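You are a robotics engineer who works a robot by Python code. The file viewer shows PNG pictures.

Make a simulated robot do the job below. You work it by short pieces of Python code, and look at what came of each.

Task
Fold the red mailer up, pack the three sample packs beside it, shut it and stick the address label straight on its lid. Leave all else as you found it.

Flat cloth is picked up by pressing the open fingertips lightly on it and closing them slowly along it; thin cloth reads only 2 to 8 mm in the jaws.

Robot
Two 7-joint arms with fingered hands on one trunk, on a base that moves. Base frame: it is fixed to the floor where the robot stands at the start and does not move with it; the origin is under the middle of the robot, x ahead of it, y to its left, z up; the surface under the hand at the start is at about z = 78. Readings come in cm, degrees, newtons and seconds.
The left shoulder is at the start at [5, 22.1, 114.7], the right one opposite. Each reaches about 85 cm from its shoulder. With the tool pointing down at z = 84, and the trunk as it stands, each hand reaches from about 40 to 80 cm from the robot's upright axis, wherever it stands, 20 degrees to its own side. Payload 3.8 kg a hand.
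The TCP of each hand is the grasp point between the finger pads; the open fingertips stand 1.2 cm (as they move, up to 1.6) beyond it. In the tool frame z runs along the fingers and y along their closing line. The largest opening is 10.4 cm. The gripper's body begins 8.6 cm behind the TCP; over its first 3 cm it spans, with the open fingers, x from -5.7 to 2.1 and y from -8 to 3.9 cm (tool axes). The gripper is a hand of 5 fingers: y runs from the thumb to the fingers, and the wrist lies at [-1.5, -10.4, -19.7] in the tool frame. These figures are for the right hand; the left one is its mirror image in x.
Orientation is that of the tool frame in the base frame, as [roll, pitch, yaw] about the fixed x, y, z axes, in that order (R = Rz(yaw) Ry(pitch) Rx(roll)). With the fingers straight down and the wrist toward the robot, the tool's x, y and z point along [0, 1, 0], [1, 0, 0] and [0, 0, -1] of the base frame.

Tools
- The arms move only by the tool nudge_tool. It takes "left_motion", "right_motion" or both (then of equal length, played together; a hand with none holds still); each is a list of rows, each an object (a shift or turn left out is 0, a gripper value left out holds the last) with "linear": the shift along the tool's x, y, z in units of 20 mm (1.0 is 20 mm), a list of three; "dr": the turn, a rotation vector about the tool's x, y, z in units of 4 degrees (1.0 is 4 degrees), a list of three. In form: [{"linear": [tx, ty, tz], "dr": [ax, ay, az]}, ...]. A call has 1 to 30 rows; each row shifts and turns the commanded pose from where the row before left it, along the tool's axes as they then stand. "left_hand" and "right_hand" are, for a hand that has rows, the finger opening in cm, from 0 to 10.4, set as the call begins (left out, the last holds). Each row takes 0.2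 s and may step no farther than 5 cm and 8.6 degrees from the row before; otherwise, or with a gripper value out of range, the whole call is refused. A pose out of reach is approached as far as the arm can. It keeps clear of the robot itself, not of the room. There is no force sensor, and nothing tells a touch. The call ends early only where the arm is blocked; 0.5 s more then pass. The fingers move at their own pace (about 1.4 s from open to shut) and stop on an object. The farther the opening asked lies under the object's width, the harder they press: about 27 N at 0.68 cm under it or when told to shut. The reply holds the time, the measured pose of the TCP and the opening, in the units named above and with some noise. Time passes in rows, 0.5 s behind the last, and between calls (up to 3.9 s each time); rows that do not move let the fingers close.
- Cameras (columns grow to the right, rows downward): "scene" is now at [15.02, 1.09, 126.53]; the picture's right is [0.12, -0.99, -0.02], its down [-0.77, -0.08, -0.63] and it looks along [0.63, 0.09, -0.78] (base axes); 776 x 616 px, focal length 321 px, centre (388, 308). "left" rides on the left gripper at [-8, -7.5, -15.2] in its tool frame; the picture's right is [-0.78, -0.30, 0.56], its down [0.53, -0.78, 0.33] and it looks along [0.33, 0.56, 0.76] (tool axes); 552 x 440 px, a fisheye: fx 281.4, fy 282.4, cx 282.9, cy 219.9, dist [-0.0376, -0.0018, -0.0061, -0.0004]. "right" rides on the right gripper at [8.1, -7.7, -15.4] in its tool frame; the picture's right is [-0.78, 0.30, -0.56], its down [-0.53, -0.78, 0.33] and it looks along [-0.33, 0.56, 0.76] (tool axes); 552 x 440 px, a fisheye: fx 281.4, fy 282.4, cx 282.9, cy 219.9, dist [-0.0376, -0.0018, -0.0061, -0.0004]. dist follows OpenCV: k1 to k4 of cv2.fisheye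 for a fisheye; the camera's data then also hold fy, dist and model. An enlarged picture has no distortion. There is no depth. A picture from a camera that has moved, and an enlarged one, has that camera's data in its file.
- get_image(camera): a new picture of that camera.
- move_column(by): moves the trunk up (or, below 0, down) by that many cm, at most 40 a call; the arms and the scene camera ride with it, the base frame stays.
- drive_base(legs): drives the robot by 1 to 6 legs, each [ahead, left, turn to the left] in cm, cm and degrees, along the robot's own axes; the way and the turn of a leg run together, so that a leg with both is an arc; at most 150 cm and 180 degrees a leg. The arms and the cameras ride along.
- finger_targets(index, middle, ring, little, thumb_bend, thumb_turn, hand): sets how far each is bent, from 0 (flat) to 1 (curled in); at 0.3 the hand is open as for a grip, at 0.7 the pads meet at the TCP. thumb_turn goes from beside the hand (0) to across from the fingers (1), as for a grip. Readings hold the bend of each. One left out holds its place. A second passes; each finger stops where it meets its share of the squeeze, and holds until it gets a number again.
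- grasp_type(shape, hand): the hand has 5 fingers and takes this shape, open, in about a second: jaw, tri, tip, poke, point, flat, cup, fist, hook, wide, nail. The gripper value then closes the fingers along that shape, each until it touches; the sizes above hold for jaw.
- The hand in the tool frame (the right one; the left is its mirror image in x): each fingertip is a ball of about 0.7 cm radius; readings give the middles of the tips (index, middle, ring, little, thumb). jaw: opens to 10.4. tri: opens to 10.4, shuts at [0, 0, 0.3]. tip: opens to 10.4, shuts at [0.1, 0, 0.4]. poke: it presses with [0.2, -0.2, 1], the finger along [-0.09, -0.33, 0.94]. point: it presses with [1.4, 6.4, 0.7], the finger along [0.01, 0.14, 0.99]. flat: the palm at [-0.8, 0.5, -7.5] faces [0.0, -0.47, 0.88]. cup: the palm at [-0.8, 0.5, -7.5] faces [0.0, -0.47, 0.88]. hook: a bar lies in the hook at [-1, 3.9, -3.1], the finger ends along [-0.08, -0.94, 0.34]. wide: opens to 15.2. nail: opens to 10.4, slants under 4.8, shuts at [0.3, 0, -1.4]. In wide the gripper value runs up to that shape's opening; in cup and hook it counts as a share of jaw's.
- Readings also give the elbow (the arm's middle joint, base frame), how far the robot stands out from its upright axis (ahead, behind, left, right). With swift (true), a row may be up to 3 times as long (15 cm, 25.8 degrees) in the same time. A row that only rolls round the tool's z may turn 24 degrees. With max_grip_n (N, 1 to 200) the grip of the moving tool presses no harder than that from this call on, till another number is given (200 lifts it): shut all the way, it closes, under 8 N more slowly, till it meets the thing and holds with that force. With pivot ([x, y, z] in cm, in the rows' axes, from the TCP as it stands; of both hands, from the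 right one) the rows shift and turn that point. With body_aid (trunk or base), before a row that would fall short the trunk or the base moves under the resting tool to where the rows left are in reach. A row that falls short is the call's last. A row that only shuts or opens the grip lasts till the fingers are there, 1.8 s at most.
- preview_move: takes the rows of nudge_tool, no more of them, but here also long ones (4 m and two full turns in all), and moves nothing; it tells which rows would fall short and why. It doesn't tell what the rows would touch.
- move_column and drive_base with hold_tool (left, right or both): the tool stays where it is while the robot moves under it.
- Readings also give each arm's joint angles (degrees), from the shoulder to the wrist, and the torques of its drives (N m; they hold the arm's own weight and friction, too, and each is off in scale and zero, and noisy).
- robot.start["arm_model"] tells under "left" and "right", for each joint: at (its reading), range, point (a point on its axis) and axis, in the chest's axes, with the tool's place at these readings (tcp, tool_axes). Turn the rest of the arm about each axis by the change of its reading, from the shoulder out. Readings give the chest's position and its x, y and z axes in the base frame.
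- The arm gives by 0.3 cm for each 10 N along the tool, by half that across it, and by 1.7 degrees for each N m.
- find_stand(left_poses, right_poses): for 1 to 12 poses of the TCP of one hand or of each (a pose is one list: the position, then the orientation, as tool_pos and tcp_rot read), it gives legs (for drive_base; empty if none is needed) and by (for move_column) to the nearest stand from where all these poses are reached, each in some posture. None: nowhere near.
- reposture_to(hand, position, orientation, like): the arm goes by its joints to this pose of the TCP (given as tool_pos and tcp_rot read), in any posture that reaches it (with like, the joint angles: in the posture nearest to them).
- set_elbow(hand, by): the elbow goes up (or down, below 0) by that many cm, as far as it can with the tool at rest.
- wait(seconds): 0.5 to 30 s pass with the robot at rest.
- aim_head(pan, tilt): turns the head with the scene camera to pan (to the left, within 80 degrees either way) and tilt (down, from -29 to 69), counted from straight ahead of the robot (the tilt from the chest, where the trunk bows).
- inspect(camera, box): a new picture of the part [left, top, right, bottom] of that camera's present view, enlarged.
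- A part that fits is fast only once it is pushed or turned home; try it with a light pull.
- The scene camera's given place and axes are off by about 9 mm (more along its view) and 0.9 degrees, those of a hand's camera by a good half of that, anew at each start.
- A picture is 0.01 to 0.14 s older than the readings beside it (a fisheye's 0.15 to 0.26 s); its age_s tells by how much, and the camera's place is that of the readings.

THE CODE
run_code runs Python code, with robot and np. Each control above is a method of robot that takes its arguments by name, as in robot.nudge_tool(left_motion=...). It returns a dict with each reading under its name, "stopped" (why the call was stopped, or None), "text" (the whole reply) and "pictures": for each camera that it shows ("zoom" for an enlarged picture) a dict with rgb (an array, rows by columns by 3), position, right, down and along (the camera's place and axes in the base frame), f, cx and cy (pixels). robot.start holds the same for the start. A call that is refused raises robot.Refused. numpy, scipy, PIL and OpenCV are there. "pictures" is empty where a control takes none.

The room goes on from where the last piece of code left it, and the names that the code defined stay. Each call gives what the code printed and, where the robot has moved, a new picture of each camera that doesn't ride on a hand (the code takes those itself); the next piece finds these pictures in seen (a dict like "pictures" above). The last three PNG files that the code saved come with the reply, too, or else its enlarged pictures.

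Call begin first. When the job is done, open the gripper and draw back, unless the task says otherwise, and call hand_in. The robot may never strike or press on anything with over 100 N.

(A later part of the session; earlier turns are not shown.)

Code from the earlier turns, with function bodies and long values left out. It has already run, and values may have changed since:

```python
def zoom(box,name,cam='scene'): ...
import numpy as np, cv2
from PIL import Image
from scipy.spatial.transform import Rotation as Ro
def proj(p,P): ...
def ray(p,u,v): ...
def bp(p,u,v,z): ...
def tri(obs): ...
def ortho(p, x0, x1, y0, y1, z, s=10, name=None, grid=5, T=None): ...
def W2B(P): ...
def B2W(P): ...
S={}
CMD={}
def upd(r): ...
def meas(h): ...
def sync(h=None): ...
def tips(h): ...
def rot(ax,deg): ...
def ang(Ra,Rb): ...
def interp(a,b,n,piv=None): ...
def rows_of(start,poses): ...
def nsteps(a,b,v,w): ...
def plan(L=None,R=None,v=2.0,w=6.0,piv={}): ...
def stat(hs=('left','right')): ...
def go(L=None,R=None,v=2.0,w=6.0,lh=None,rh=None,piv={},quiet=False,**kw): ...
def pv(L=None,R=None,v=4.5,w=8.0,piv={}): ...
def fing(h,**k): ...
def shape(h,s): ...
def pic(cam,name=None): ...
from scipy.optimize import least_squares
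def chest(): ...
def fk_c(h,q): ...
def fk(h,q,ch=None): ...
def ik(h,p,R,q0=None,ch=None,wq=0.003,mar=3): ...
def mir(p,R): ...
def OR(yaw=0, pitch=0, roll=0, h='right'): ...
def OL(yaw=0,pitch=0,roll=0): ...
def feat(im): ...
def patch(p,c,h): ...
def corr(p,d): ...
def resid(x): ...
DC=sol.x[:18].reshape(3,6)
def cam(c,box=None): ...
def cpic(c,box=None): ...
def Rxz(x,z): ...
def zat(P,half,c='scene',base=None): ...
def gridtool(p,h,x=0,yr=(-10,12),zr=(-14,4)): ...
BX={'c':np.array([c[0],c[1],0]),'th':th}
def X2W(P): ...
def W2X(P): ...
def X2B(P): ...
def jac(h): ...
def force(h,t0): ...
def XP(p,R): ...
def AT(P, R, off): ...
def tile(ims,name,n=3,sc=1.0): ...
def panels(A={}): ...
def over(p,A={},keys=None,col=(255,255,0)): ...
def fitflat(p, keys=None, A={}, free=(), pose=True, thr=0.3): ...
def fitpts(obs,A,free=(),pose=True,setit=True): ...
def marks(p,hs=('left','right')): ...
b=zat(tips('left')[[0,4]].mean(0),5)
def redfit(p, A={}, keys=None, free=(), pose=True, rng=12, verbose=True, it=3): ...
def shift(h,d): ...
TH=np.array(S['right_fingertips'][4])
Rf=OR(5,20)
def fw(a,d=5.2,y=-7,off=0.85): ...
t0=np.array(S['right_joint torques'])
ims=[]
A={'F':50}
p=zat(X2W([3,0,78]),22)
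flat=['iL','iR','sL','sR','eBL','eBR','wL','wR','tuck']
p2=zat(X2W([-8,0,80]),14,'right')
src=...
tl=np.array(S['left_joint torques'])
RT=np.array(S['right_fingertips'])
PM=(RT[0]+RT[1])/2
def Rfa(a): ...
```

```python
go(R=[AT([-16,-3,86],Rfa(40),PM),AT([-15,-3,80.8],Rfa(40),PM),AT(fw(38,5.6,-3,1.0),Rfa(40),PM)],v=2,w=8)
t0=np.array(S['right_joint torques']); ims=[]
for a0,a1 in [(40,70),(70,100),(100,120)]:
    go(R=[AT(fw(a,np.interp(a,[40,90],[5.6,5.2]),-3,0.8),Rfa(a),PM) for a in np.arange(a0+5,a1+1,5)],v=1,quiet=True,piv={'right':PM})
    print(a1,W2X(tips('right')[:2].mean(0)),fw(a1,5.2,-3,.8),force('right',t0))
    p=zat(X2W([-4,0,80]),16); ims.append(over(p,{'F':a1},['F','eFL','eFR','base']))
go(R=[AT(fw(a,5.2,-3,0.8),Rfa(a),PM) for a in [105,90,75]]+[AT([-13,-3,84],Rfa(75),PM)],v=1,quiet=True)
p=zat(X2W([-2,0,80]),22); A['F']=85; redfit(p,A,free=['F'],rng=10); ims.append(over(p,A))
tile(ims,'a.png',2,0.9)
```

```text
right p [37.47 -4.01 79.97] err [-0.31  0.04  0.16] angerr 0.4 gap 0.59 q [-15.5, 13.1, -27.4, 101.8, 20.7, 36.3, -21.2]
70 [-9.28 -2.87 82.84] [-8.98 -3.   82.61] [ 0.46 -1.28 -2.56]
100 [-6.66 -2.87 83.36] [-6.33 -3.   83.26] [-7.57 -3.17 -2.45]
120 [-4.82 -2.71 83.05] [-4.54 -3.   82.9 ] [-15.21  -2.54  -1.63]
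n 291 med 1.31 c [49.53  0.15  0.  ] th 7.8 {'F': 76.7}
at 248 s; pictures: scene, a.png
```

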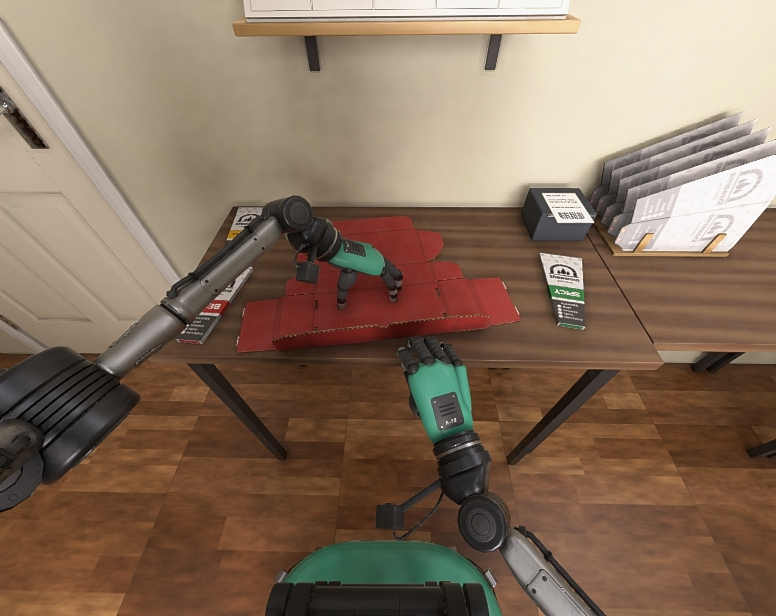

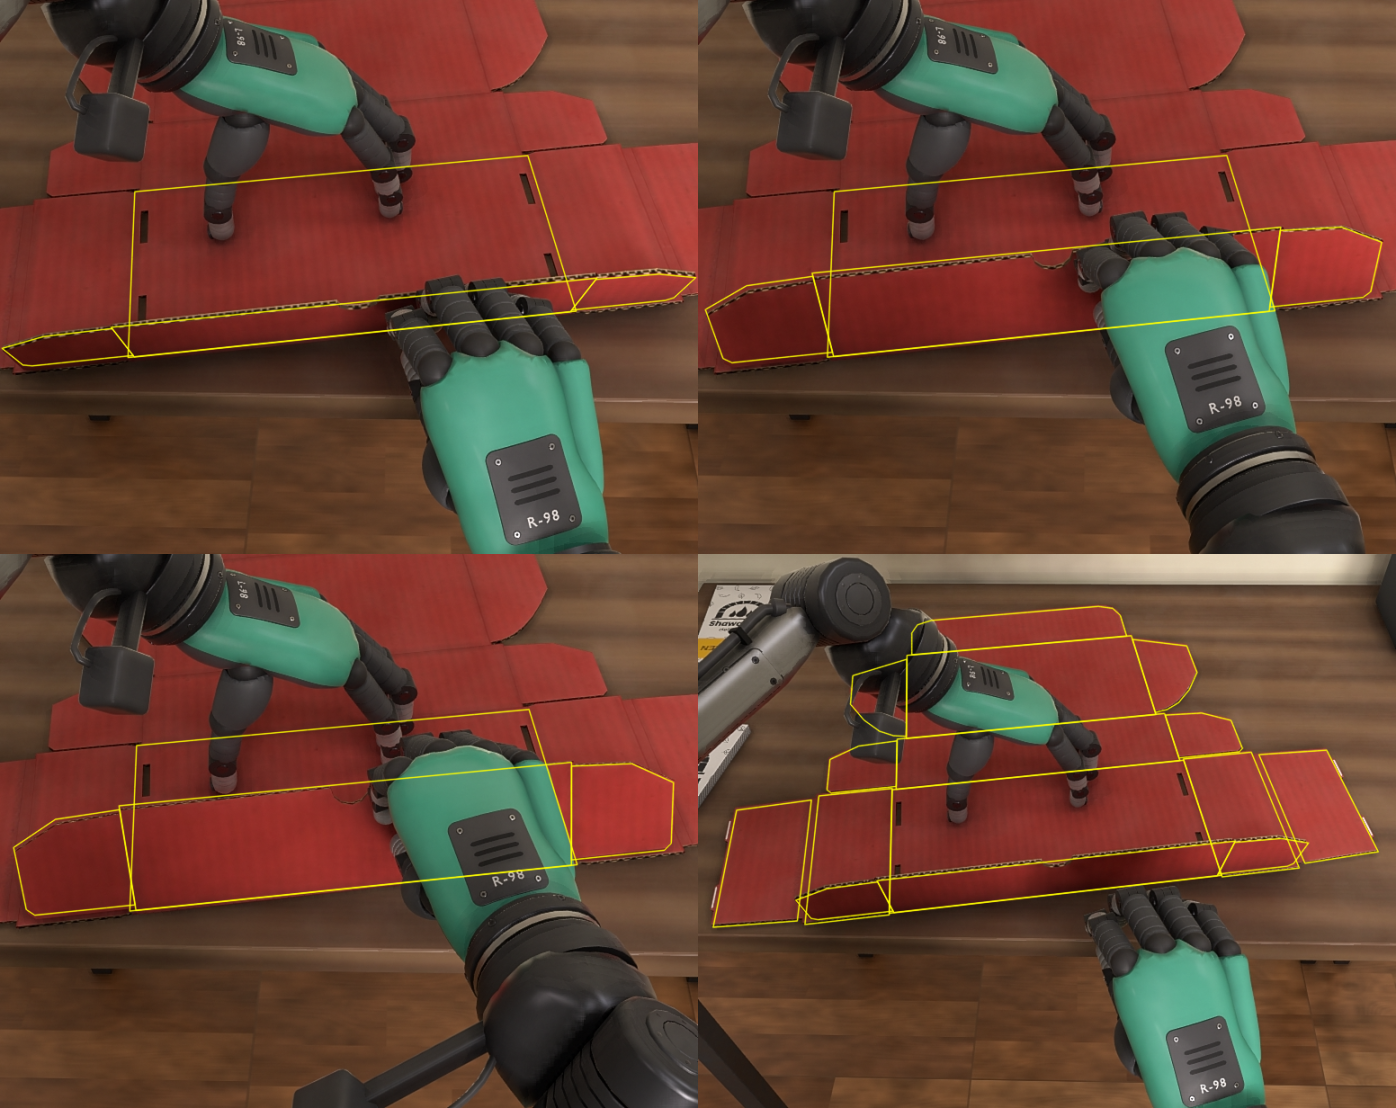

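```python
go(R=[AT(fw(a,5.2,-3.2,0.8),Rfa(a),PM) for a in [75,90,100,110,120,126,132]],v=1,quiet=True,piv={'right':PM})
print(W2X(tips('right')[:2].mean(0)),fw(132,5.2,-3.2,.8))
p=zat(X2W([-4,0,80]),16); ims=[over(p,{'F':132},['F','eFL','eFR','base'])]
go(R=[AT(fw(a,5.2,-3,0.8),Rfa(a),PM) for a in [120,105,90,75]]+[AT([-13,-8,85],Rfa(95),PM)],v=1.5,quiet=True)
p=zat(X2W([-2,0,80]),22); A['F']=90; redfit(p,A,keys=flat,rng=10)
ims.append(over(p,A))
ims.append(over(zat(X2W([-6,13,81]),7),A)); ims.append(over(zat(X2W([-6,-13,81]),7),A))
tile(ims,'a.png',2,0.9)
```

```text
[-4.11 -3.08 82.3 ] [-3.57 -3.2  82.4 ]
n 150 med 0.67 c [49.74  0.2   0.  ] th 7.8 {}
at 254 s; pictures: scene, a.png
```

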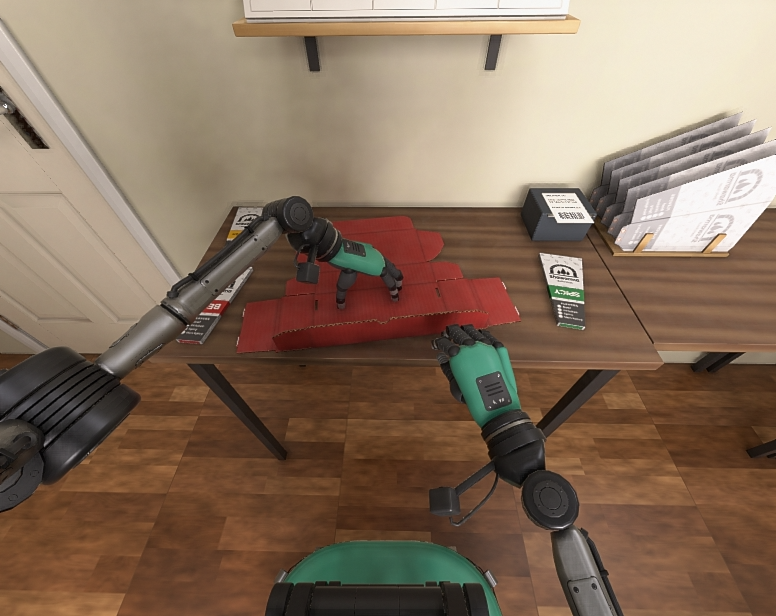

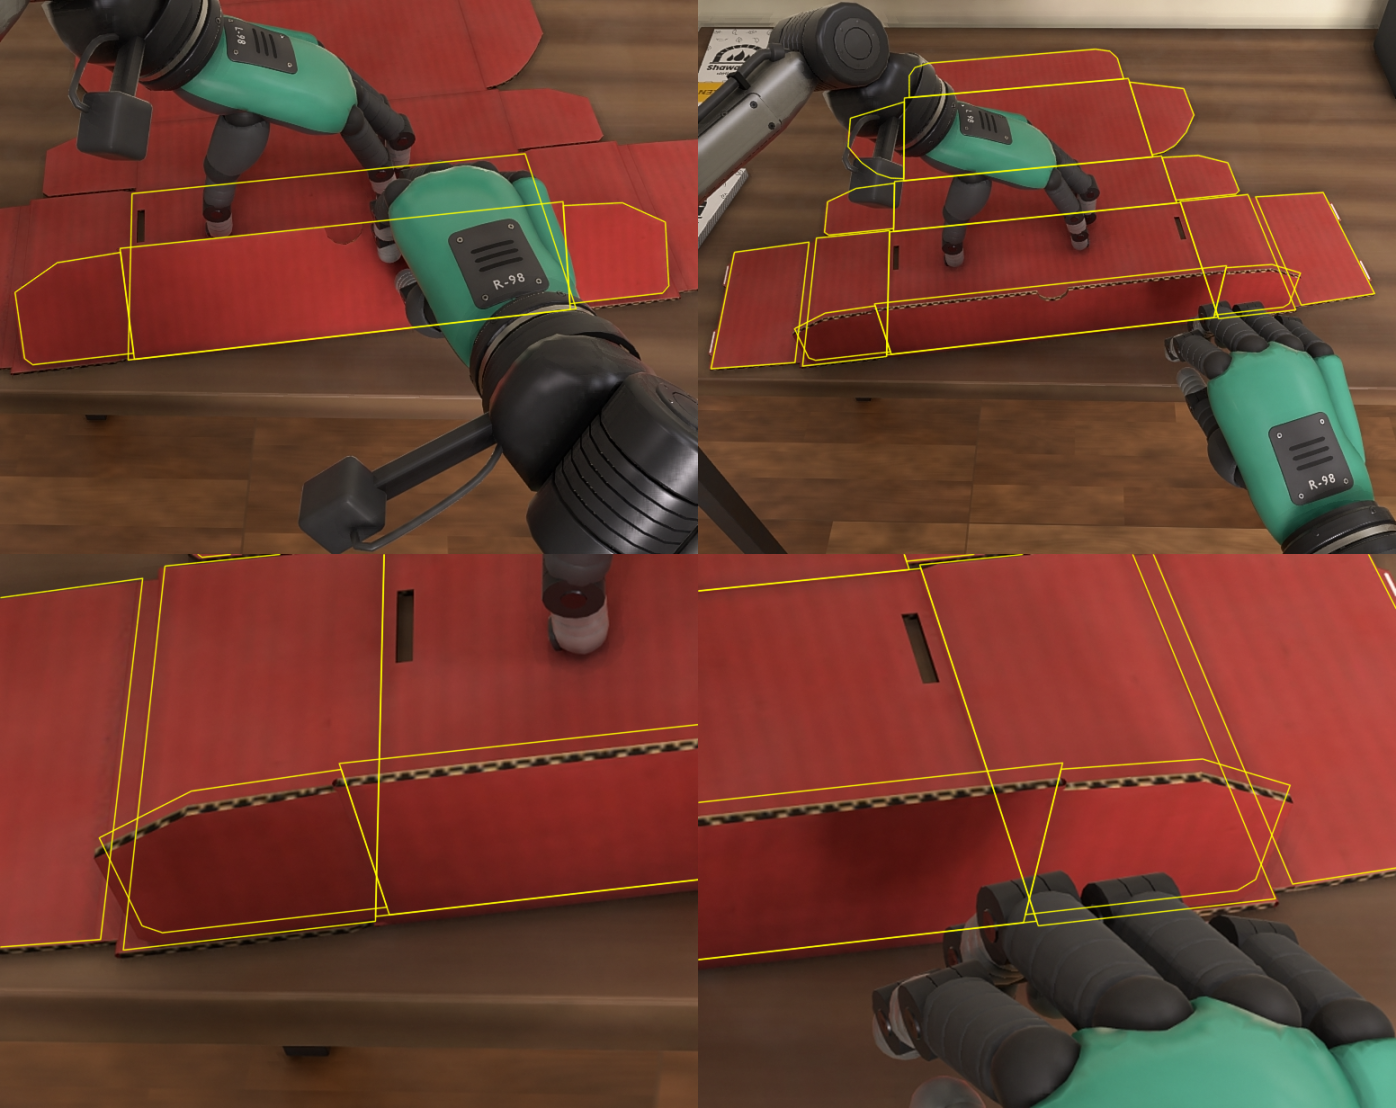

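```python
A['F']=87
open('lib4.py','w').write('''
MCP=np.array([[1.1,3.0,-8.0],[-1.1,3.5,-8.0],[-3.1,2.9,-8.3],[-4.7,1.8,-8.9]])
FLEN=np.array([[4.75,2.6,1.5],[4.9,3.0,1.7],[4.7,2.8,1.6],[4.1,2.5,1.5]])
def chain(b,t,L,sgn,k=0.8):
    # planar 3-link chain from b to t, bending to the side sgn (in the y-z plane)
    d=t-b; D=np.linalg.norm(d); e=d/D; n=np.cross([1,0,0],e); n=-n/np.linalg.norm(n)*sgn
    best=None
    for a in np.radians(np.arange(0,125,1.0)):
        an=np.array([0,-a,-a-k*a]); P=np.cumsum(np.c_[np.cos(an),np.sin(an)]*np.array(L)[:,None],0); r=np.linalg.norm(P[-1])
        if best is None or abs(r-D)<best[0]: best=(abs(r-D),P,r)
    _,P,r=best; ph=-np.arctan2(P[-1,1],P[-1,0]); P=P@np.array([[np.cos(ph),np.sin(ph)],[-np.sin(ph),np.cos(ph)]])*D/r
    return [b]+[b+e*x+n*y for x,y in P]
def handmodel(h,ft=None):
    ft=np.array(S[h+'_fingertips'] if ft is None else ft,float).copy()
    if h=='left': ft[:,0]*=-1
    out=[]
    def seg(nm,a,b,r0,r1=None):
        r1=r0 if r1 is None else r1; a=np.array(a,float); b=np.array(b,float); n=max(2,int(np.linalg.norm(b-a)/0.6)+1)
        for t in np.linspace(0,1,n): out.append((nm,a+(b-a)*t,r0+(r1-r0)*t))
    for i,nm in enumerate(['index','middle','ring','little']):
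        J=chain(MCP[i],ft[i],FLEN[i],1)
        seg(nm+'1',J[0],J[1],0.92); seg(nm+'2',J[1],J[2],0.8); seg(nm+'3',J[2],J[3],0.74)
    J=chain(np.array([0.9,-2.95,-10.0]),ft[4],[5.15,3.45,2.3],-1,1.5)
    seg('thumb1',J[0]*.75+J[1]*.25,J[0]*.3+J[1]*.7,1.5); seg('thumb1',J[1],J[1],1.1); seg('thumb2',J[1],J[2],0.9); seg('thumb3',J[2],J[3],0.8)
    for x0,x1,y0 in[(0.9,0.3,1.8),(-1.1,-1.5,2.2),(-3,-2.8,1.7),(-4.4,-3.6,0.5)]: seg('palm',[x0,y0,-8.7],[x1,-4.3,-11.6],1.45,1.75)
    ax=np.array([0,-.6,-.8]); c=np.array([-1.5,-6.3,-14.2])
    for t in np.radians(np.arange(0,360,30)): v=np.cos(t)*np.array([1,0,0])+np.sin(t)*np.array([0,.8,-.6]); seg('flange',c+2.6*v,c+2.6*v+ax*2.5,1.4)
    seg('wrist',[-1.5,-10.4,-19.7],[-1.5,-10.4,-19.7],5.2); seg('camera',[8.4,-8.3,-16.3],[8.4,-8.3,-16.3],2.7); seg('camera',[8.4,-8.3,-16.3],[1,-9,-17.5],1.0)
    P=np.array([o[1] for o in out])
    if h=='left': P[:,0]*=-1
    return np.array([o[0] for o in out]),P,np.array([o[2] for o in out])
def polydist(P,V):
    n=np.cross(V[1]-V[0],V[-1]-V[0]); n/=np.linalg.norm(n); dn=(P-V[0])@n; best=np.full(len(P),1e9); sg=[]
    for i in range(len(V)):
        a,b=V[i],V[(i+1)%len(V)]; t=np.clip((P-a)@(b-a)/((b-a)@(b-a)),0,1); best=np.minimum(best,np.linalg.norm(P-a-t[:,None]*(b-a),axis=1)); sg.append(np.cross(b-a,P-a)@n)
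    sg=np.array(sg); ins=(sg>=0).all(0)|(sg<=0).all(0)
    return np.where(ins,abs(dn),best)
def clear(h,pose,A,ft=None,lim=0.6,HM=None,show=True,skip=()):
    nm,P,r=HM or handmodel(h,ft); Pw=pose[0]+P@pose[1].T; Px=W2X(Pw); out={}
    for k,V in panels(A).items():
        if k in skip: continue
        d=polydist(Px,V)-r-0.1; i=np.argmin(d)
        if d[i]<lim: out[k]=(str(nm[i]),round(float(d[i]),1))
    d=np.where(Pw[:,0]>38.9,Pw[:,2]-77.9,np.hypot(38.9-Pw[:,0],np.maximum(Pw[:,2]-77.9,0)))-r; i=np.argmin(d)
    if d[i]<lim: out['table']=(str(nm[i]),round(float(d[i]),1))
    d=np.hypot(np.maximum(65.5-Pw[:,0],0),np.maximum(115.5-Pw[:,2],0))-r; i=np.argmin(d)
    if d[i]<3: out['shelf']=(str(nm[i]),round(float(d[i]),1))
    if show: print(out)
    return out
def drawhand(p,h,pose=None,ft=None,im=None):
    nm,P,r=handmodel(h,ft); pose=pose or meas(h); Pw=W2B(pose[0]+P@pose[1].T); im=p['rgb'].copy() if im is None else im
    for q,rr in zip(Pw,r):
        d=(q-p['position'])@p['along']; uv=proj(p,q)
        if d>3 and abs(uv).max()<3000: cv2.circle(im,(int(uv[0]),int(uv[1])),int(rr/d*p['f']),(0,255,255),1)
    return im
''')
exec(open('lib4.py').read())
p=zat(X2W([-8,0,86]),22); Image.fromarray(drawhand(p,'left',im=drawhand(p,'right'))).save('a.png')
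FTf=np.array([[1.13,9.11,-2.06],[-1.11,9.68,-1.32],[-3.09,8.78,-1.61],[-5.24,7.17,-3.23],[0,-6,0.2]])
def bw(a,d=5.2,y=-10,off=0.85):
    a=np.radians(a); return np.array([6.45+d*np.cos(a)+off*np.sin(a),y,78+d*np.sin(a)-off*np.cos(a)])
sv=dict(BX); BX['th']=-1; BX['c']=np.array([50,0,0.])
ch=chest(); ch2=(ch[0]+[8,0,0],ch[1])
for a in [25,45,60,90,110,137]:
    for yaw,pit in [(90,5)]:
        ps=AT(bw(a),OR(yaw,pit),FTf[0]); q,e,_=ik('right',*ps,ch=ch2,q0=[50,40,-45,70,90,-80,-70])
        print(a,yaw,pit,'e %.1f'%e,np.round(q),clear('right',ps,{'F':87,'B':a},FTf,show=False))
BX.update(sv)
```

```text
25 90 5 e 0.0 [ 64.  24. -45.  40.  91. -81. -89.] {'B': ('index3', -0.6), 'lid': ('middle2', -0.8), 'wR': ('little2', -0.9), 'table': ('thumb3', -2.8)}
45 90 5 e 0.0 [ 62.  27. -44.  48.  91. -81. -85.] {'B': ('index2', -0.8), 'lid': ('middle1', -0.9), 'wR': ('ring1', -0.9), 'table': ('thumb3', -1.2)}
60 90 5 e 0.0 [ 60.  30. -44.  54.  92. -81. -82.] {'B': ('index2', -0.7), 'lid': ('index2', -0.8), 'wR': ('palm', -1.1), 'table': ('thumb3', -0.2)}
90 90 5 e 0.0 [ 56.  36. -42.  66.  93. -81. -76.] {'B': ('index2', -0.0), 'lid': ('index2', -0.0), 'wR': ('index1', -0.2)}
110 90 5 e 0.0 [ 53.  39. -42.  73.  93. -80. -74.] {'B': ('index3', 0.0), 'lid': ('index3', 0.4)}
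137 90 5 e 0.0 [ 48.  42. -41.  79.  94. -78. -72.] {'B': ('index3', 0.0), 'lid': ('index3', 0.6), 'iR': ('thumb3', -0.3), 'table': ('thumb3', -0.1)}
at 254 s; pictures: a.png
```

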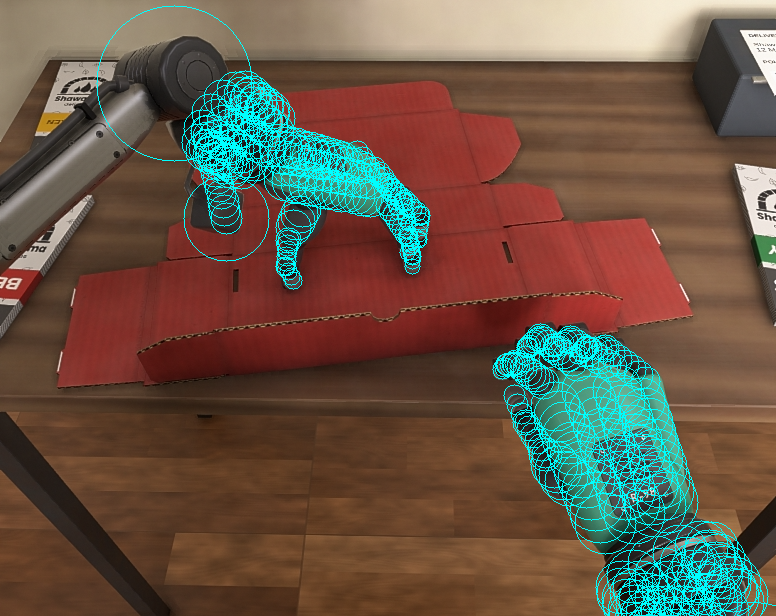

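```python
FTf=np.array([[1.13,9.11,-2.06],[-1.11,9.68,-1.32],[-3.09,8.78,-1.61],[-5.24,7.17,-3.23],[10.7,-4.65,-9.0]])
sv=dict(BX); BX['th']=-1; BX['c']=np.array([50,0,0.])
ch=chest(); ch2=(ch[0]+[8,0,-8],ch[1])
for a in [25,45,60,90,110,137]:
    for yaw,pit in [(90,25 if a<70 else 12)]:
        ps=AT(bw(a,y=-9.5),OR(yaw,pit),FTf[0]); q,e,_=ik('right',*ps,ch=ch2,q0=[50,40,-45,70,90,-80,-70])
        print(a,yaw,pit,'e %.1f'%e,np.round(q),clear('right',ps,{'F':87,'B':a},FTf,show=False,lim=1))
FTl=np.array(S['left_fingertips'])
for pos,R in [([1,0,79.3],OL(85,0)),([-1,0,79.3],OL(80,0,-15)),([-1,0,79.3],OL(80,0,15)),([-1,0,79.3],OL(80,0,25))]:
    ps=XP(pos,R); q,e,_=ik('left',*ps,ch=ch2); print(pos,'e %.1f'%e,np.round(q),'tipz',(ps[0]+FTl@ps[1].T)[:,2])
    for a in [90,100,110,120]: print('  ',a,clear('left',ps,{'F':87,'B':a},FTl,show=False,skip=['base']))
BX.update(sv)
```

```text
25 90 25 e 0.0 [ 64.  23. -35.  35. 103. -87. -96.] {'B': ('index2', -0.8), 'eBR': ('index2', 0.2), 'lid': ('middle2', -0.8), 'wR': ('ring1', -0.7), 'table': ('ring3', 0.2)}
45 90 25 e 0.0 [ 61.  27. -34.  44. 104. -87. -91.] {'B': ('index2', -0.8), 'eBR': ('index2', -0.0), 'lid': ('index2', -0.7), 'wR': ('middle1', -0.6)}
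60 90 25 e 0.0 [ 58.  29. -34.  51. 105. -86. -87.] {'B': ('index2', -0.7), 'eBR': ('index2', 0.0), 'lid': ('index2', -0.9), 'wR': ('index2', -0.8)}
90 90 12 e 0.0 [ 58.  37. -38.  70.  99. -85. -72.] {'B': ('index2', -0.0), 'lid': ('index1', -0.1), 'wR': ('index1', -0.2)}
110 90 12 e 0.0 [ 54.  40. -37.  77. 100. -83. -70.] {'B': ('index3', 0.0), 'lid': ('index3', 0.4), 'wR': ('index2', 0.8)}
137 90 12 e 0.0 [ 50.  44. -36.  83. 101. -81. -69.] {'B': ('index3', 0.0), 'lid': ('index3', 0.6)}
[1, 0, 79.3] e 0.0 [ 55.  25. -47.  94.  73. -80. -36.] tipz [78.85 78.92 79.16 80.86 79.01]
   90 {'B': ('little1', -0.3), 'lid': ('palm', -0.5), 'tuck': ('wrist', -0.4), 'wL': ('wrist', 0.4), 'table': ('index3', 0.2)}
   100 {'B': ('little2', -0.9), 'lid': ('wrist', -2.4), 'tuck': ('wrist', -4.2), 'wL': ('wrist', -1.6), 'table': ('index3', 0.2)}
   110 {'B': ('ring1', -0.9), 'lid': ('palm', -1.7), 'tuck': ('wrist', -2.7), 'wL': ('wrist', -1.0), 'table': ('index3', 0.2)}
   120 {'B': ('ring2', -0.8), 'lid': ('palm', -1.6), 'tuck': ('camera', -0.8), 'table': ('index3', 0.2)}
[-1, 0, 79.3] e 0.0 [ 47.  30. -47. 113.  55. -74. -28.] tipz [78.7  79.22 79.88 81.9  79.02]
   90 {'table': ('index3', 0.1)}
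   100 {'table': ('index3', 0.1)}
   110 {'B': ('little2', 0.4), 'lid': ('palm', -0.2), 'tuck': ('wrist', -0.3), 'table': ('index3', 0.1)}
   120 {'B': ('little2', -0.7), 'lid': ('palm', -1.8), 'tuck': ('wrist', -4.5), 'table': ('index3', 0.1)}
[-1, 0, 79.3] e 0.0 [ 55.  23. -45.  89.  81. -85. -29.] tipz [79.03 78.65 78.45 79.71 79.02]
   90 {'B': ('little1', -0.1), 'lid': ('wrist', -2.3), 'tuck': ('wrist', -2.5), 'wL': ('wrist', -2.0), 'table': ('ring3', -0.2)}
   100 {'B': ('little1', -1.0), 'lid': ('wrist', -3.9), 'tuck': ('wrist', -4.6), 'wL': ('wrist', -3.3), 'table': ('ring3', -0.2)}
   110 {'B': ('little2', -0.8), 'lid': ('palm', -1.6), 'tuck': ('wrist', -1.1), 'wL': ('wrist', -0.9), 'table': ('ring3', -0.2)}
   120 {'B': ('ring1', -1.0), 'lid': ('palm', -1.5), 'tuck': ('camera', -1.4), 'table': ('ring3', -0.2)}
[-1, 0, 79.3] e 0.0 [ 57.  19. -44.  79.  86. -90. -29.] tipz [79.16 78.49 78.01 78.93 79.03]
   90 {'B': ('little1', -0.9), 'lid': ('wrist', -5.0), 'tuck': ('wrist', -4.5), 'wL': ('wrist', -4.9), 'table': ('ring3', -0.6)}
   100 {'B': ('little1', -0.8), 'lid': ('wrist', -1.8), 'tuck': ('wrist', -1.7), 'wL': ('wrist', -1.8), 'table': ('ring3', -0.6)}
   110 {'B': ('ring1', -1.0), 'lid': ('palm', -1.7), 'tuck': ('camera', -1.0), 'table': ('ring3', -0.6)}
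   120 {'B': ('ring1', -1.0), 'lid': ('thumb1', -1.4), 'tuck': ('camera', -1.3), 'table': ('ring3', -0.6)}
at 254 s; pictures: none, as the robot has not moved
```

```python
go(L=shift('left',[0,0,3]),v=1,quiet=True)
go(L=([42,16,96],OL(20,10)),R=([44,-26,96],OR(45,20)),v=2.5,w=8)
upd(robot.drive_base(legs=[[8,0,0]])); print(S['robot x, y, heading'],B2W([*S['robot x, y, heading'][:2],0]))
upd(robot.move_column(by=-8)); upd(robot.aim_head(pan=0,tilt=40)); sync(); stat(); print(chest())
go(R=([56,-30,92],OR(80,20)),v=2.5,w=8)
fing('right',index=0.0,middle=0.0,ring=0.0,little=0.0,thumb_bend=0,thumb_turn=0.05); upd(robot.wait(seconds=2.5)); print(S['right_fingertips'])
p=zat(X2W([3,0,78]),22); redfit(p,A,keys=flat,rng=12)
go(L=XP([-6.7,0,89],OL(0,8)),lh=4,v=2.5,w=8)
pv(L=[XP([-6.7,0,82.3],OL(0,8)),XP([-4,0,96],OL(0,8))])
p=zat(X2W([3,0,78]),22); Image.fromarray(over(p,A)).save('a.png')
```

```text
left p [41.72 15.94 96.03] err [-0.28 -0.06  0.03] angerr 0.0 gap 8.98 q [35.7, 54.4, -24.5, 133.9, 45.3, -76.9, 32.4]
right p [ 44.05 -25.97  95.86] err [ 0.05  0.03 -0.14] angerr 0.1 gap 0.57 q [17.9, 35.8, 13.6, 116.1, 74.0, -80.0, -29.9]
[6.64, 39.63, -17.2] [2.35 0.29 0.  ]
left p [49.73 15.99 88.15] err [0. 0. 0.] angerr 0.0 gap 8.98 q [36.1, 54.0, -17.5, 140.4, 45.6, -81.1, 33.0]
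right p [ 52.02 -25.87  87.84] err [0. 0. 0.] angerr 0.0 gap 0.57 q [14.9, 46.2, 16.9, 122.6, 81.8, -72.4, -25.8]
(array([  6.53,   0.02, 106.55]), array([[ 0.97, -0.  ,  0.25],
       [ 0.  ,  1.  ,  0.  ],
       [-0.25,  0.  ,  0.97]]))
right p [ 55.86 -30.04  92.05] err [-0.14 -0.04  0.05] angerr 0.2 gap 0.57 q [53.6, 47.4, -5.0, 82.9, 104.3, -100.3, -60.0]
[[1.13, 9.54, -2.46], [-1.11, 10.62, -2.04], [-3.26, 9.81, -2.5], [-5.32, 7.62, -3.6], [10.58, -4.97, -8.46]]
n 156 med 0.77 c [49.75  0.1   0.  ] th 7.8 {}
left p [43.16 -0.75 88.85] err [ 0.05  0.06 -0.15] angerr 0.3 gap 4.1 q [98.2, 22.4, -82.9, 133.4, 45.7, -115.0, 105.7]
every row is in reach
left fingertips at the last pose, as now bent (base frame): [[50.4, 25.0, 95.9], [50.7, 26.7, 95.9], [51.0, 28.2, 96.2], [51.3, 29.7, 97.5], [45.1, 26.5, 95.3]]
at 269 s; pictures: scene, a.png
```

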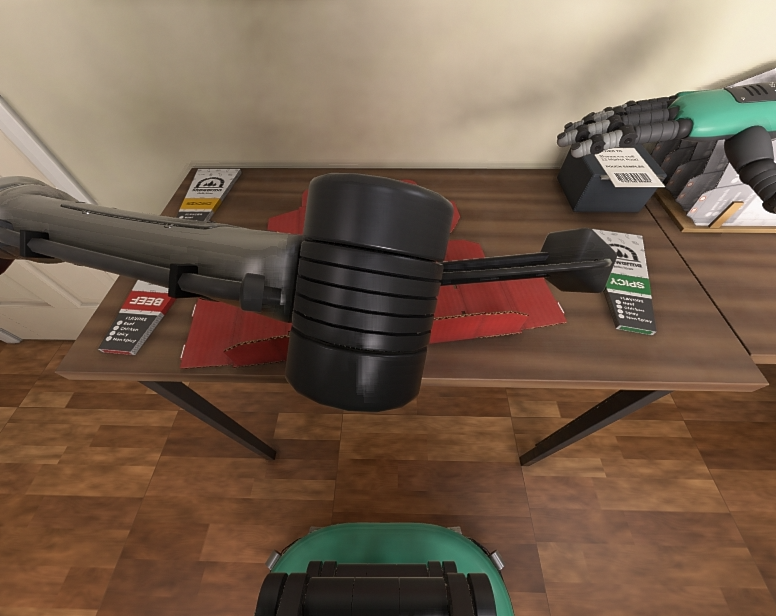

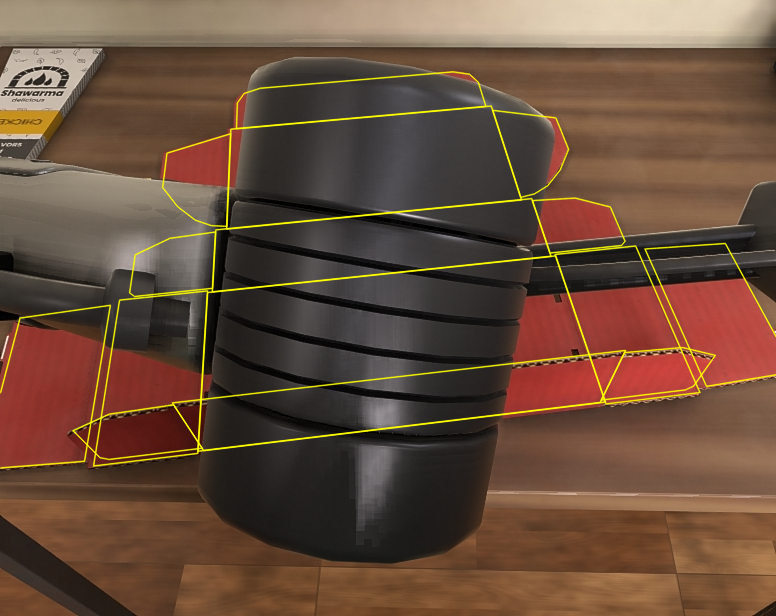

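```python
Rg=OL(0,5,30)
go(L=XP([-6.7,0,89],Rg),v=2,w=6,lh=3)
clear('left',XP([-6.7,0,82.4],Rg),A)
go(L=XP([-6.7,0,82.4],Rg),v=1.5)
go(L=CMD['left'],lh=0,max_grip_n=15); upd(robot.wait(seconds=1))
print(S['left_finger_gap'],S['left_fingertips'])
a=zat(X2W([-6.5,0,82]),7,'left'); b=zat(X2W([3,0,78]),22)
tile([a,over(b,A)],'a.png')
```

```text
STOP: None ['left hand out of reach, approached as far as the arm can: row 6 (row 6: joint 4 at its end (1 is at the shoulder); short by 0.2 cm and 4.0 degrees)']
left p [43.33 -1.01 88.81] err [ 0.23 -0.2  -0.19] angerr 6.5 gap 2.88 q [96.4, 40.2, -84.2, 143.7, 39.7, -91.5, 117.0]
Traceback (most recent call last):
  File "code39", line 2, in <module>
    go(L=XP([-6.7,0,89],Rg),v=2,w=6,lh=3)
    ~~^^^^^^^^^^^^^^^^^^^^^^^^^^^^^^^^^^^
RuntimeError: stopped
at 271 s; pictures: scene
```

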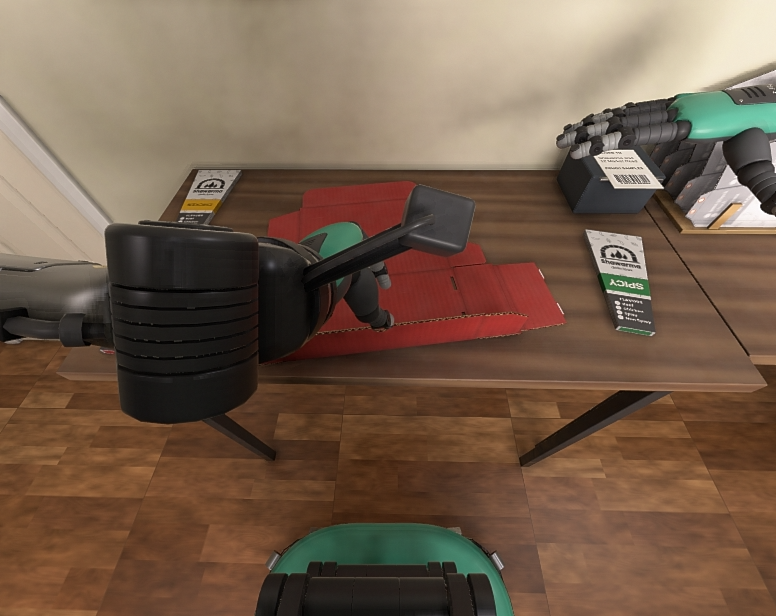

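```python
for pit,roll in [(-10,25),(-5,20),(-15,30)]:
    Rg=OL(0,pit,roll); print(pit,roll)
    pv(L=[XP([-6.7,0,89],Rg),XP([-6.7,0,82.4],Rg),(np.array([45.0,0,95]),rot('z',-1)@OL(0,pit-10,roll))])
```

```text
-10 25
every row is in reach
left fingertips at the last pose, as now bent (base frame): [[48.7, 25.1, 94.4], [49.2, 26.6, 93.6], [49.9, 28.0, 93.2], [51.1, 29.7, 93.6], [45.1, 27.6, 95.6]]
-5 20
every row is in reach
left fingertips at the last pose, as now bent (base frame): [[48.8, 25.2, 94.4], [49.3, 26.8, 93.9], [50.0, 28.2, 93.6], [51.1, 29.9, 94.2], [45.0, 27.5, 95.4]]
-15 30
every row is in reach
left fingertips at the last pose, as now bent (base frame): [[48.6, 25.0, 94.3], [49.0, 26.4, 93.5], [49.7, 27.8, 92.9], [51.0, 29.4, 93.0], [45.2, 27.7, 95.7]]
at 271 s; pictures: scene
```

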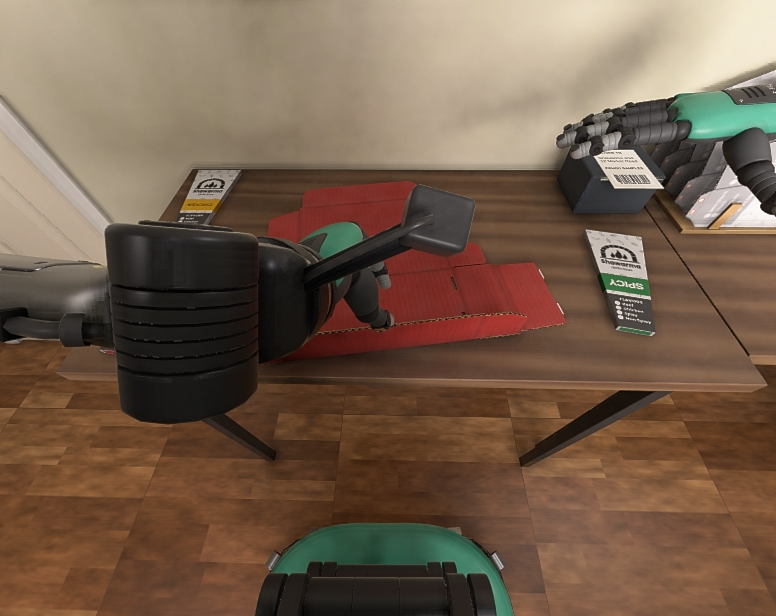

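```python
Rg=OL(0,-3,20)
go(L=XP([-6.7,0,89],Rg),v=2,w=6,lh=3)
clear('left',XP([-6.7,0,82.5],Rg),A)
go(L=XP([-6.7,0,82.5],Rg),v=1.5)
go(L=CMD['left'],lh=0,max_grip_n=15); upd(robot.wait(seconds=1))
print(S['left_finger_gap'],S['left_fingertips'])
a=zat(X2W([-6.5,0,82]),7,'left'); b=zat(X2W([3,0,78]),22)
tile([a,over(b,A)],'a.png')
```

```text
left p [42.95 -0.67 89.17] err [-0.15  0.14  0.17] angerr 0.4 gap 2.89 q [97.2, 40.3, -79.7, 139.5, 52.5, -89.9, 110.1]
{}
left p [42.88 -0.76 82.48] err [-0.23  0.05 -0.02] angerr 0.4 gap 2.89 q [90.9, 41.1, -88.4, 138.9, 39.5, -85.1, 112.0]
left p [42.88 -0.77 82.45] err [-0.22  0.04 -0.05] angerr 0.4 gap 0.0 q [90.9, 41.1, -88.5, 138.9, 39.4, -85.0, 111.9]
0.0 [[-0.67, 0.68, 0.31], [1.08, 0.55, 0.37], [2.81, 0.63, 0.12], [4.28, 0.38, -1.21], [0.03, -0.63, 0.22]]
at 275 s; pictures: scene, a.png
```

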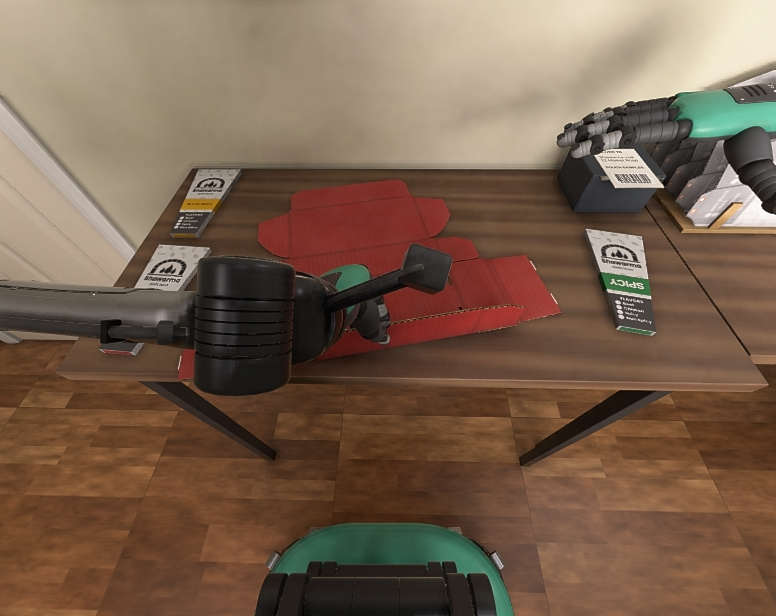

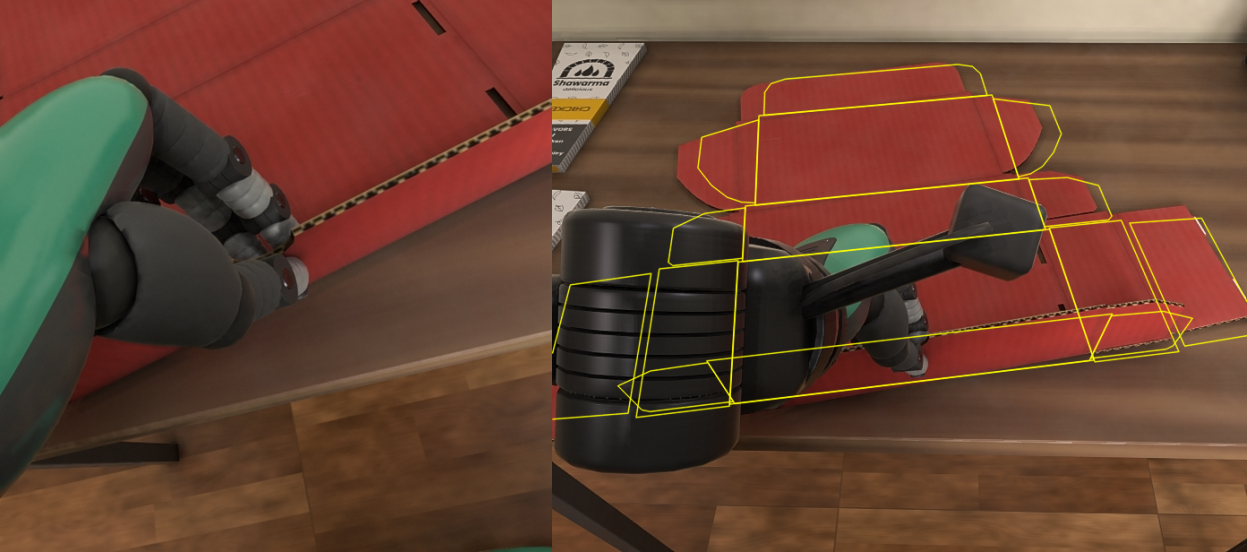

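```python
go(L=[(np.array([43.5,-0.5,86]),rot('z',2)@OL(0,-6,20)),(np.array([44,0,90]),rot('z',-4)@OL(0,-10,20)),(np.array([45.0,0,95.5]),rot('z',-5)@OL(0,-16,20))],v=1,w=2)
a=zat(np.array([60,-8,82]),17,'left'); b=zat(np.array([58,-8,82]),16,'right')
tile([a,b],'a.png')
```

```text
left p [44.79  0.08 95.67] err [-0.21  0.08  0.17] angerr 0.4 gap 0.0 q [103.8, 43.3, -70.9, 124.1, 83.7, -81.8, 79.6]
at 279 s; pictures: scene, a.png
```

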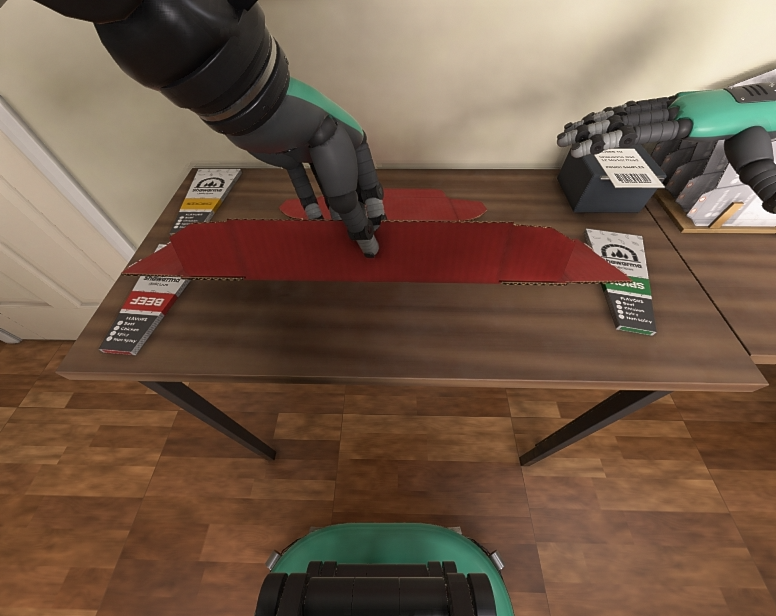

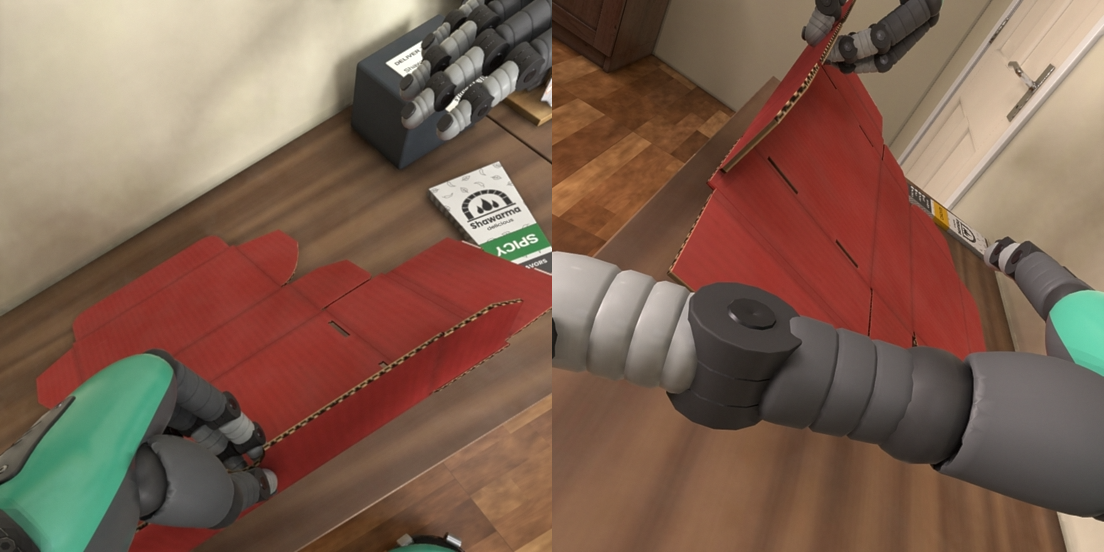

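```python
def fit6(obs,A,free=(),x0=None):
    def T(x,q): return (Ro.from_euler('xyz',x[3:6],degrees=True).as_matrix()@(np.asarray(q,float)-[0,0,78]).T).T+x[:3]
    def f(x):
        B=dict(A); B.update(zip(free,x[6:])); P=panels(B); out=[]
        for p,k,i,u,v in obs:
            w=T(x,P[k][i] if k else i); out+=list((proj(p,W2B(w))-[u,v])/p['f']*np.linalg.norm(W2B(w)-p['position']))
        return np.r_[out,0.01*(x[6:]-[A.get(k,0) for k in free])]
    s=least_squares(f,np.r_[x0 if x0 is not None else [*BX['c'][:2],78,0,0,BX['th']],[A.get(k,0) for k in free]].astype(float))
    print(s.x,'res',s.fun); B=dict(A); B.update(zip(free,s.x[6:]))
    return s.x,{k:T(s.x,V) for k,V in panels(B).items()}
ps=corr(seen['scene'],DC[2])
obs=[(a,None,[3.45,-12.3,78],338,329),(a,'iR',2,447,239),(a,'eBR',3,345,261),(a,'wR',5,281,231),(a,'wR',4,298,243),(a,'tuck',0,232,245),(a,'eFR',3,521,301),(a,'wL',5,37,379),
     (ps,'iL',1,123,274),(ps,'iR',1,628,281),(ps,'eFL',3,169,239),(ps,'eFR',3,573,238),(ps,'wL',5,284,202),(ps,'wR',5,484,202)]
x,PW=fit6(obs,dict(A,B=5,lid=5,tuck=2),free=['F','B','lid'],x0=[50,0,88,0,20,0])
for k in ['base','B','eBR','lid','wR','iR']: print(k,PW[k].round(1).tolist())
```

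```text
[49.73  0.19 88.62  0.37 24.13 -0.33 80.    2.09  4.63] res [ 0.04 -0.05  0.13  0.02  0.4   0.07  0.   -0.43  0.2  -0.14  0.   -0.06  0.06 -0.31  0.62 -0.59 -0.46  0.24 -0.17 -0.12 -0.03 -0.06 -0.1   0.37 -0.   -0.04
 -1.28  0.19 -0.07 -0.03 -0.  ]
base [[43.7, -12.8, 91.2], [44.0, 13.2, 91.3], [55.7, 13.2, 86.1], [55.5, -12.8, 85.9]]
B [[55.5, -12.5, 85.9], [61.4, -12.5, 83.5], [61.6, 12.8, 83.7], [55.7, 12.8, 86.1]]
eBR [[55.8, -12.5, 85.8], [55.8, -18.1, 85.7], [56.2, -18.5, 85.6], [59.7, -18.5, 84.2], [61.0, -16.0, 83.7], [61.2, -12.5, 83.6]]
lid [[61.4, -11.7, 83.5], [73.4, -11.8, 79.8], [73.6, 11.8, 79.9], [61.6, 11.9, 83.7]]
wR [[61.7, -11.7, 83.4], [61.9, -12.9, 83.4], [62.7, -14.2, 83.1], [64.3, -15.7, 82.6], [66.7, -17.1, 81.8], [70.9, -17.1, 80.5], [72.8, -11.8, 80.0]]
iR [[43.9, -19.7, 91.0], [44.1, -25.9, 90.9], [54.9, -26.0, 86.1], [55.2, -19.7, 86.0]]
at 279 s; pictures: none, as the robot has not moved
```

```python
z1=zat(np.array([72,-41,84]),9); z2=zat(np.array([68,-40,82]),13,'left'); z3=zat(np.array([56,-38,79]),12)
tile([z1,z2,z3],'a.png',3)
print(z1['rgb'].shape,z2['rgb'].shape)
Image.fromarray(z1['rgb']).save('a.png');Image.fromarray(z2['rgb']).save('b.png');Image.fromarray(z3['rgb']).save('c.png')
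```

```text
(616, 776, 3) (552, 552, 3)
at 279 s; pictures: a.png, b.png, c.png
```

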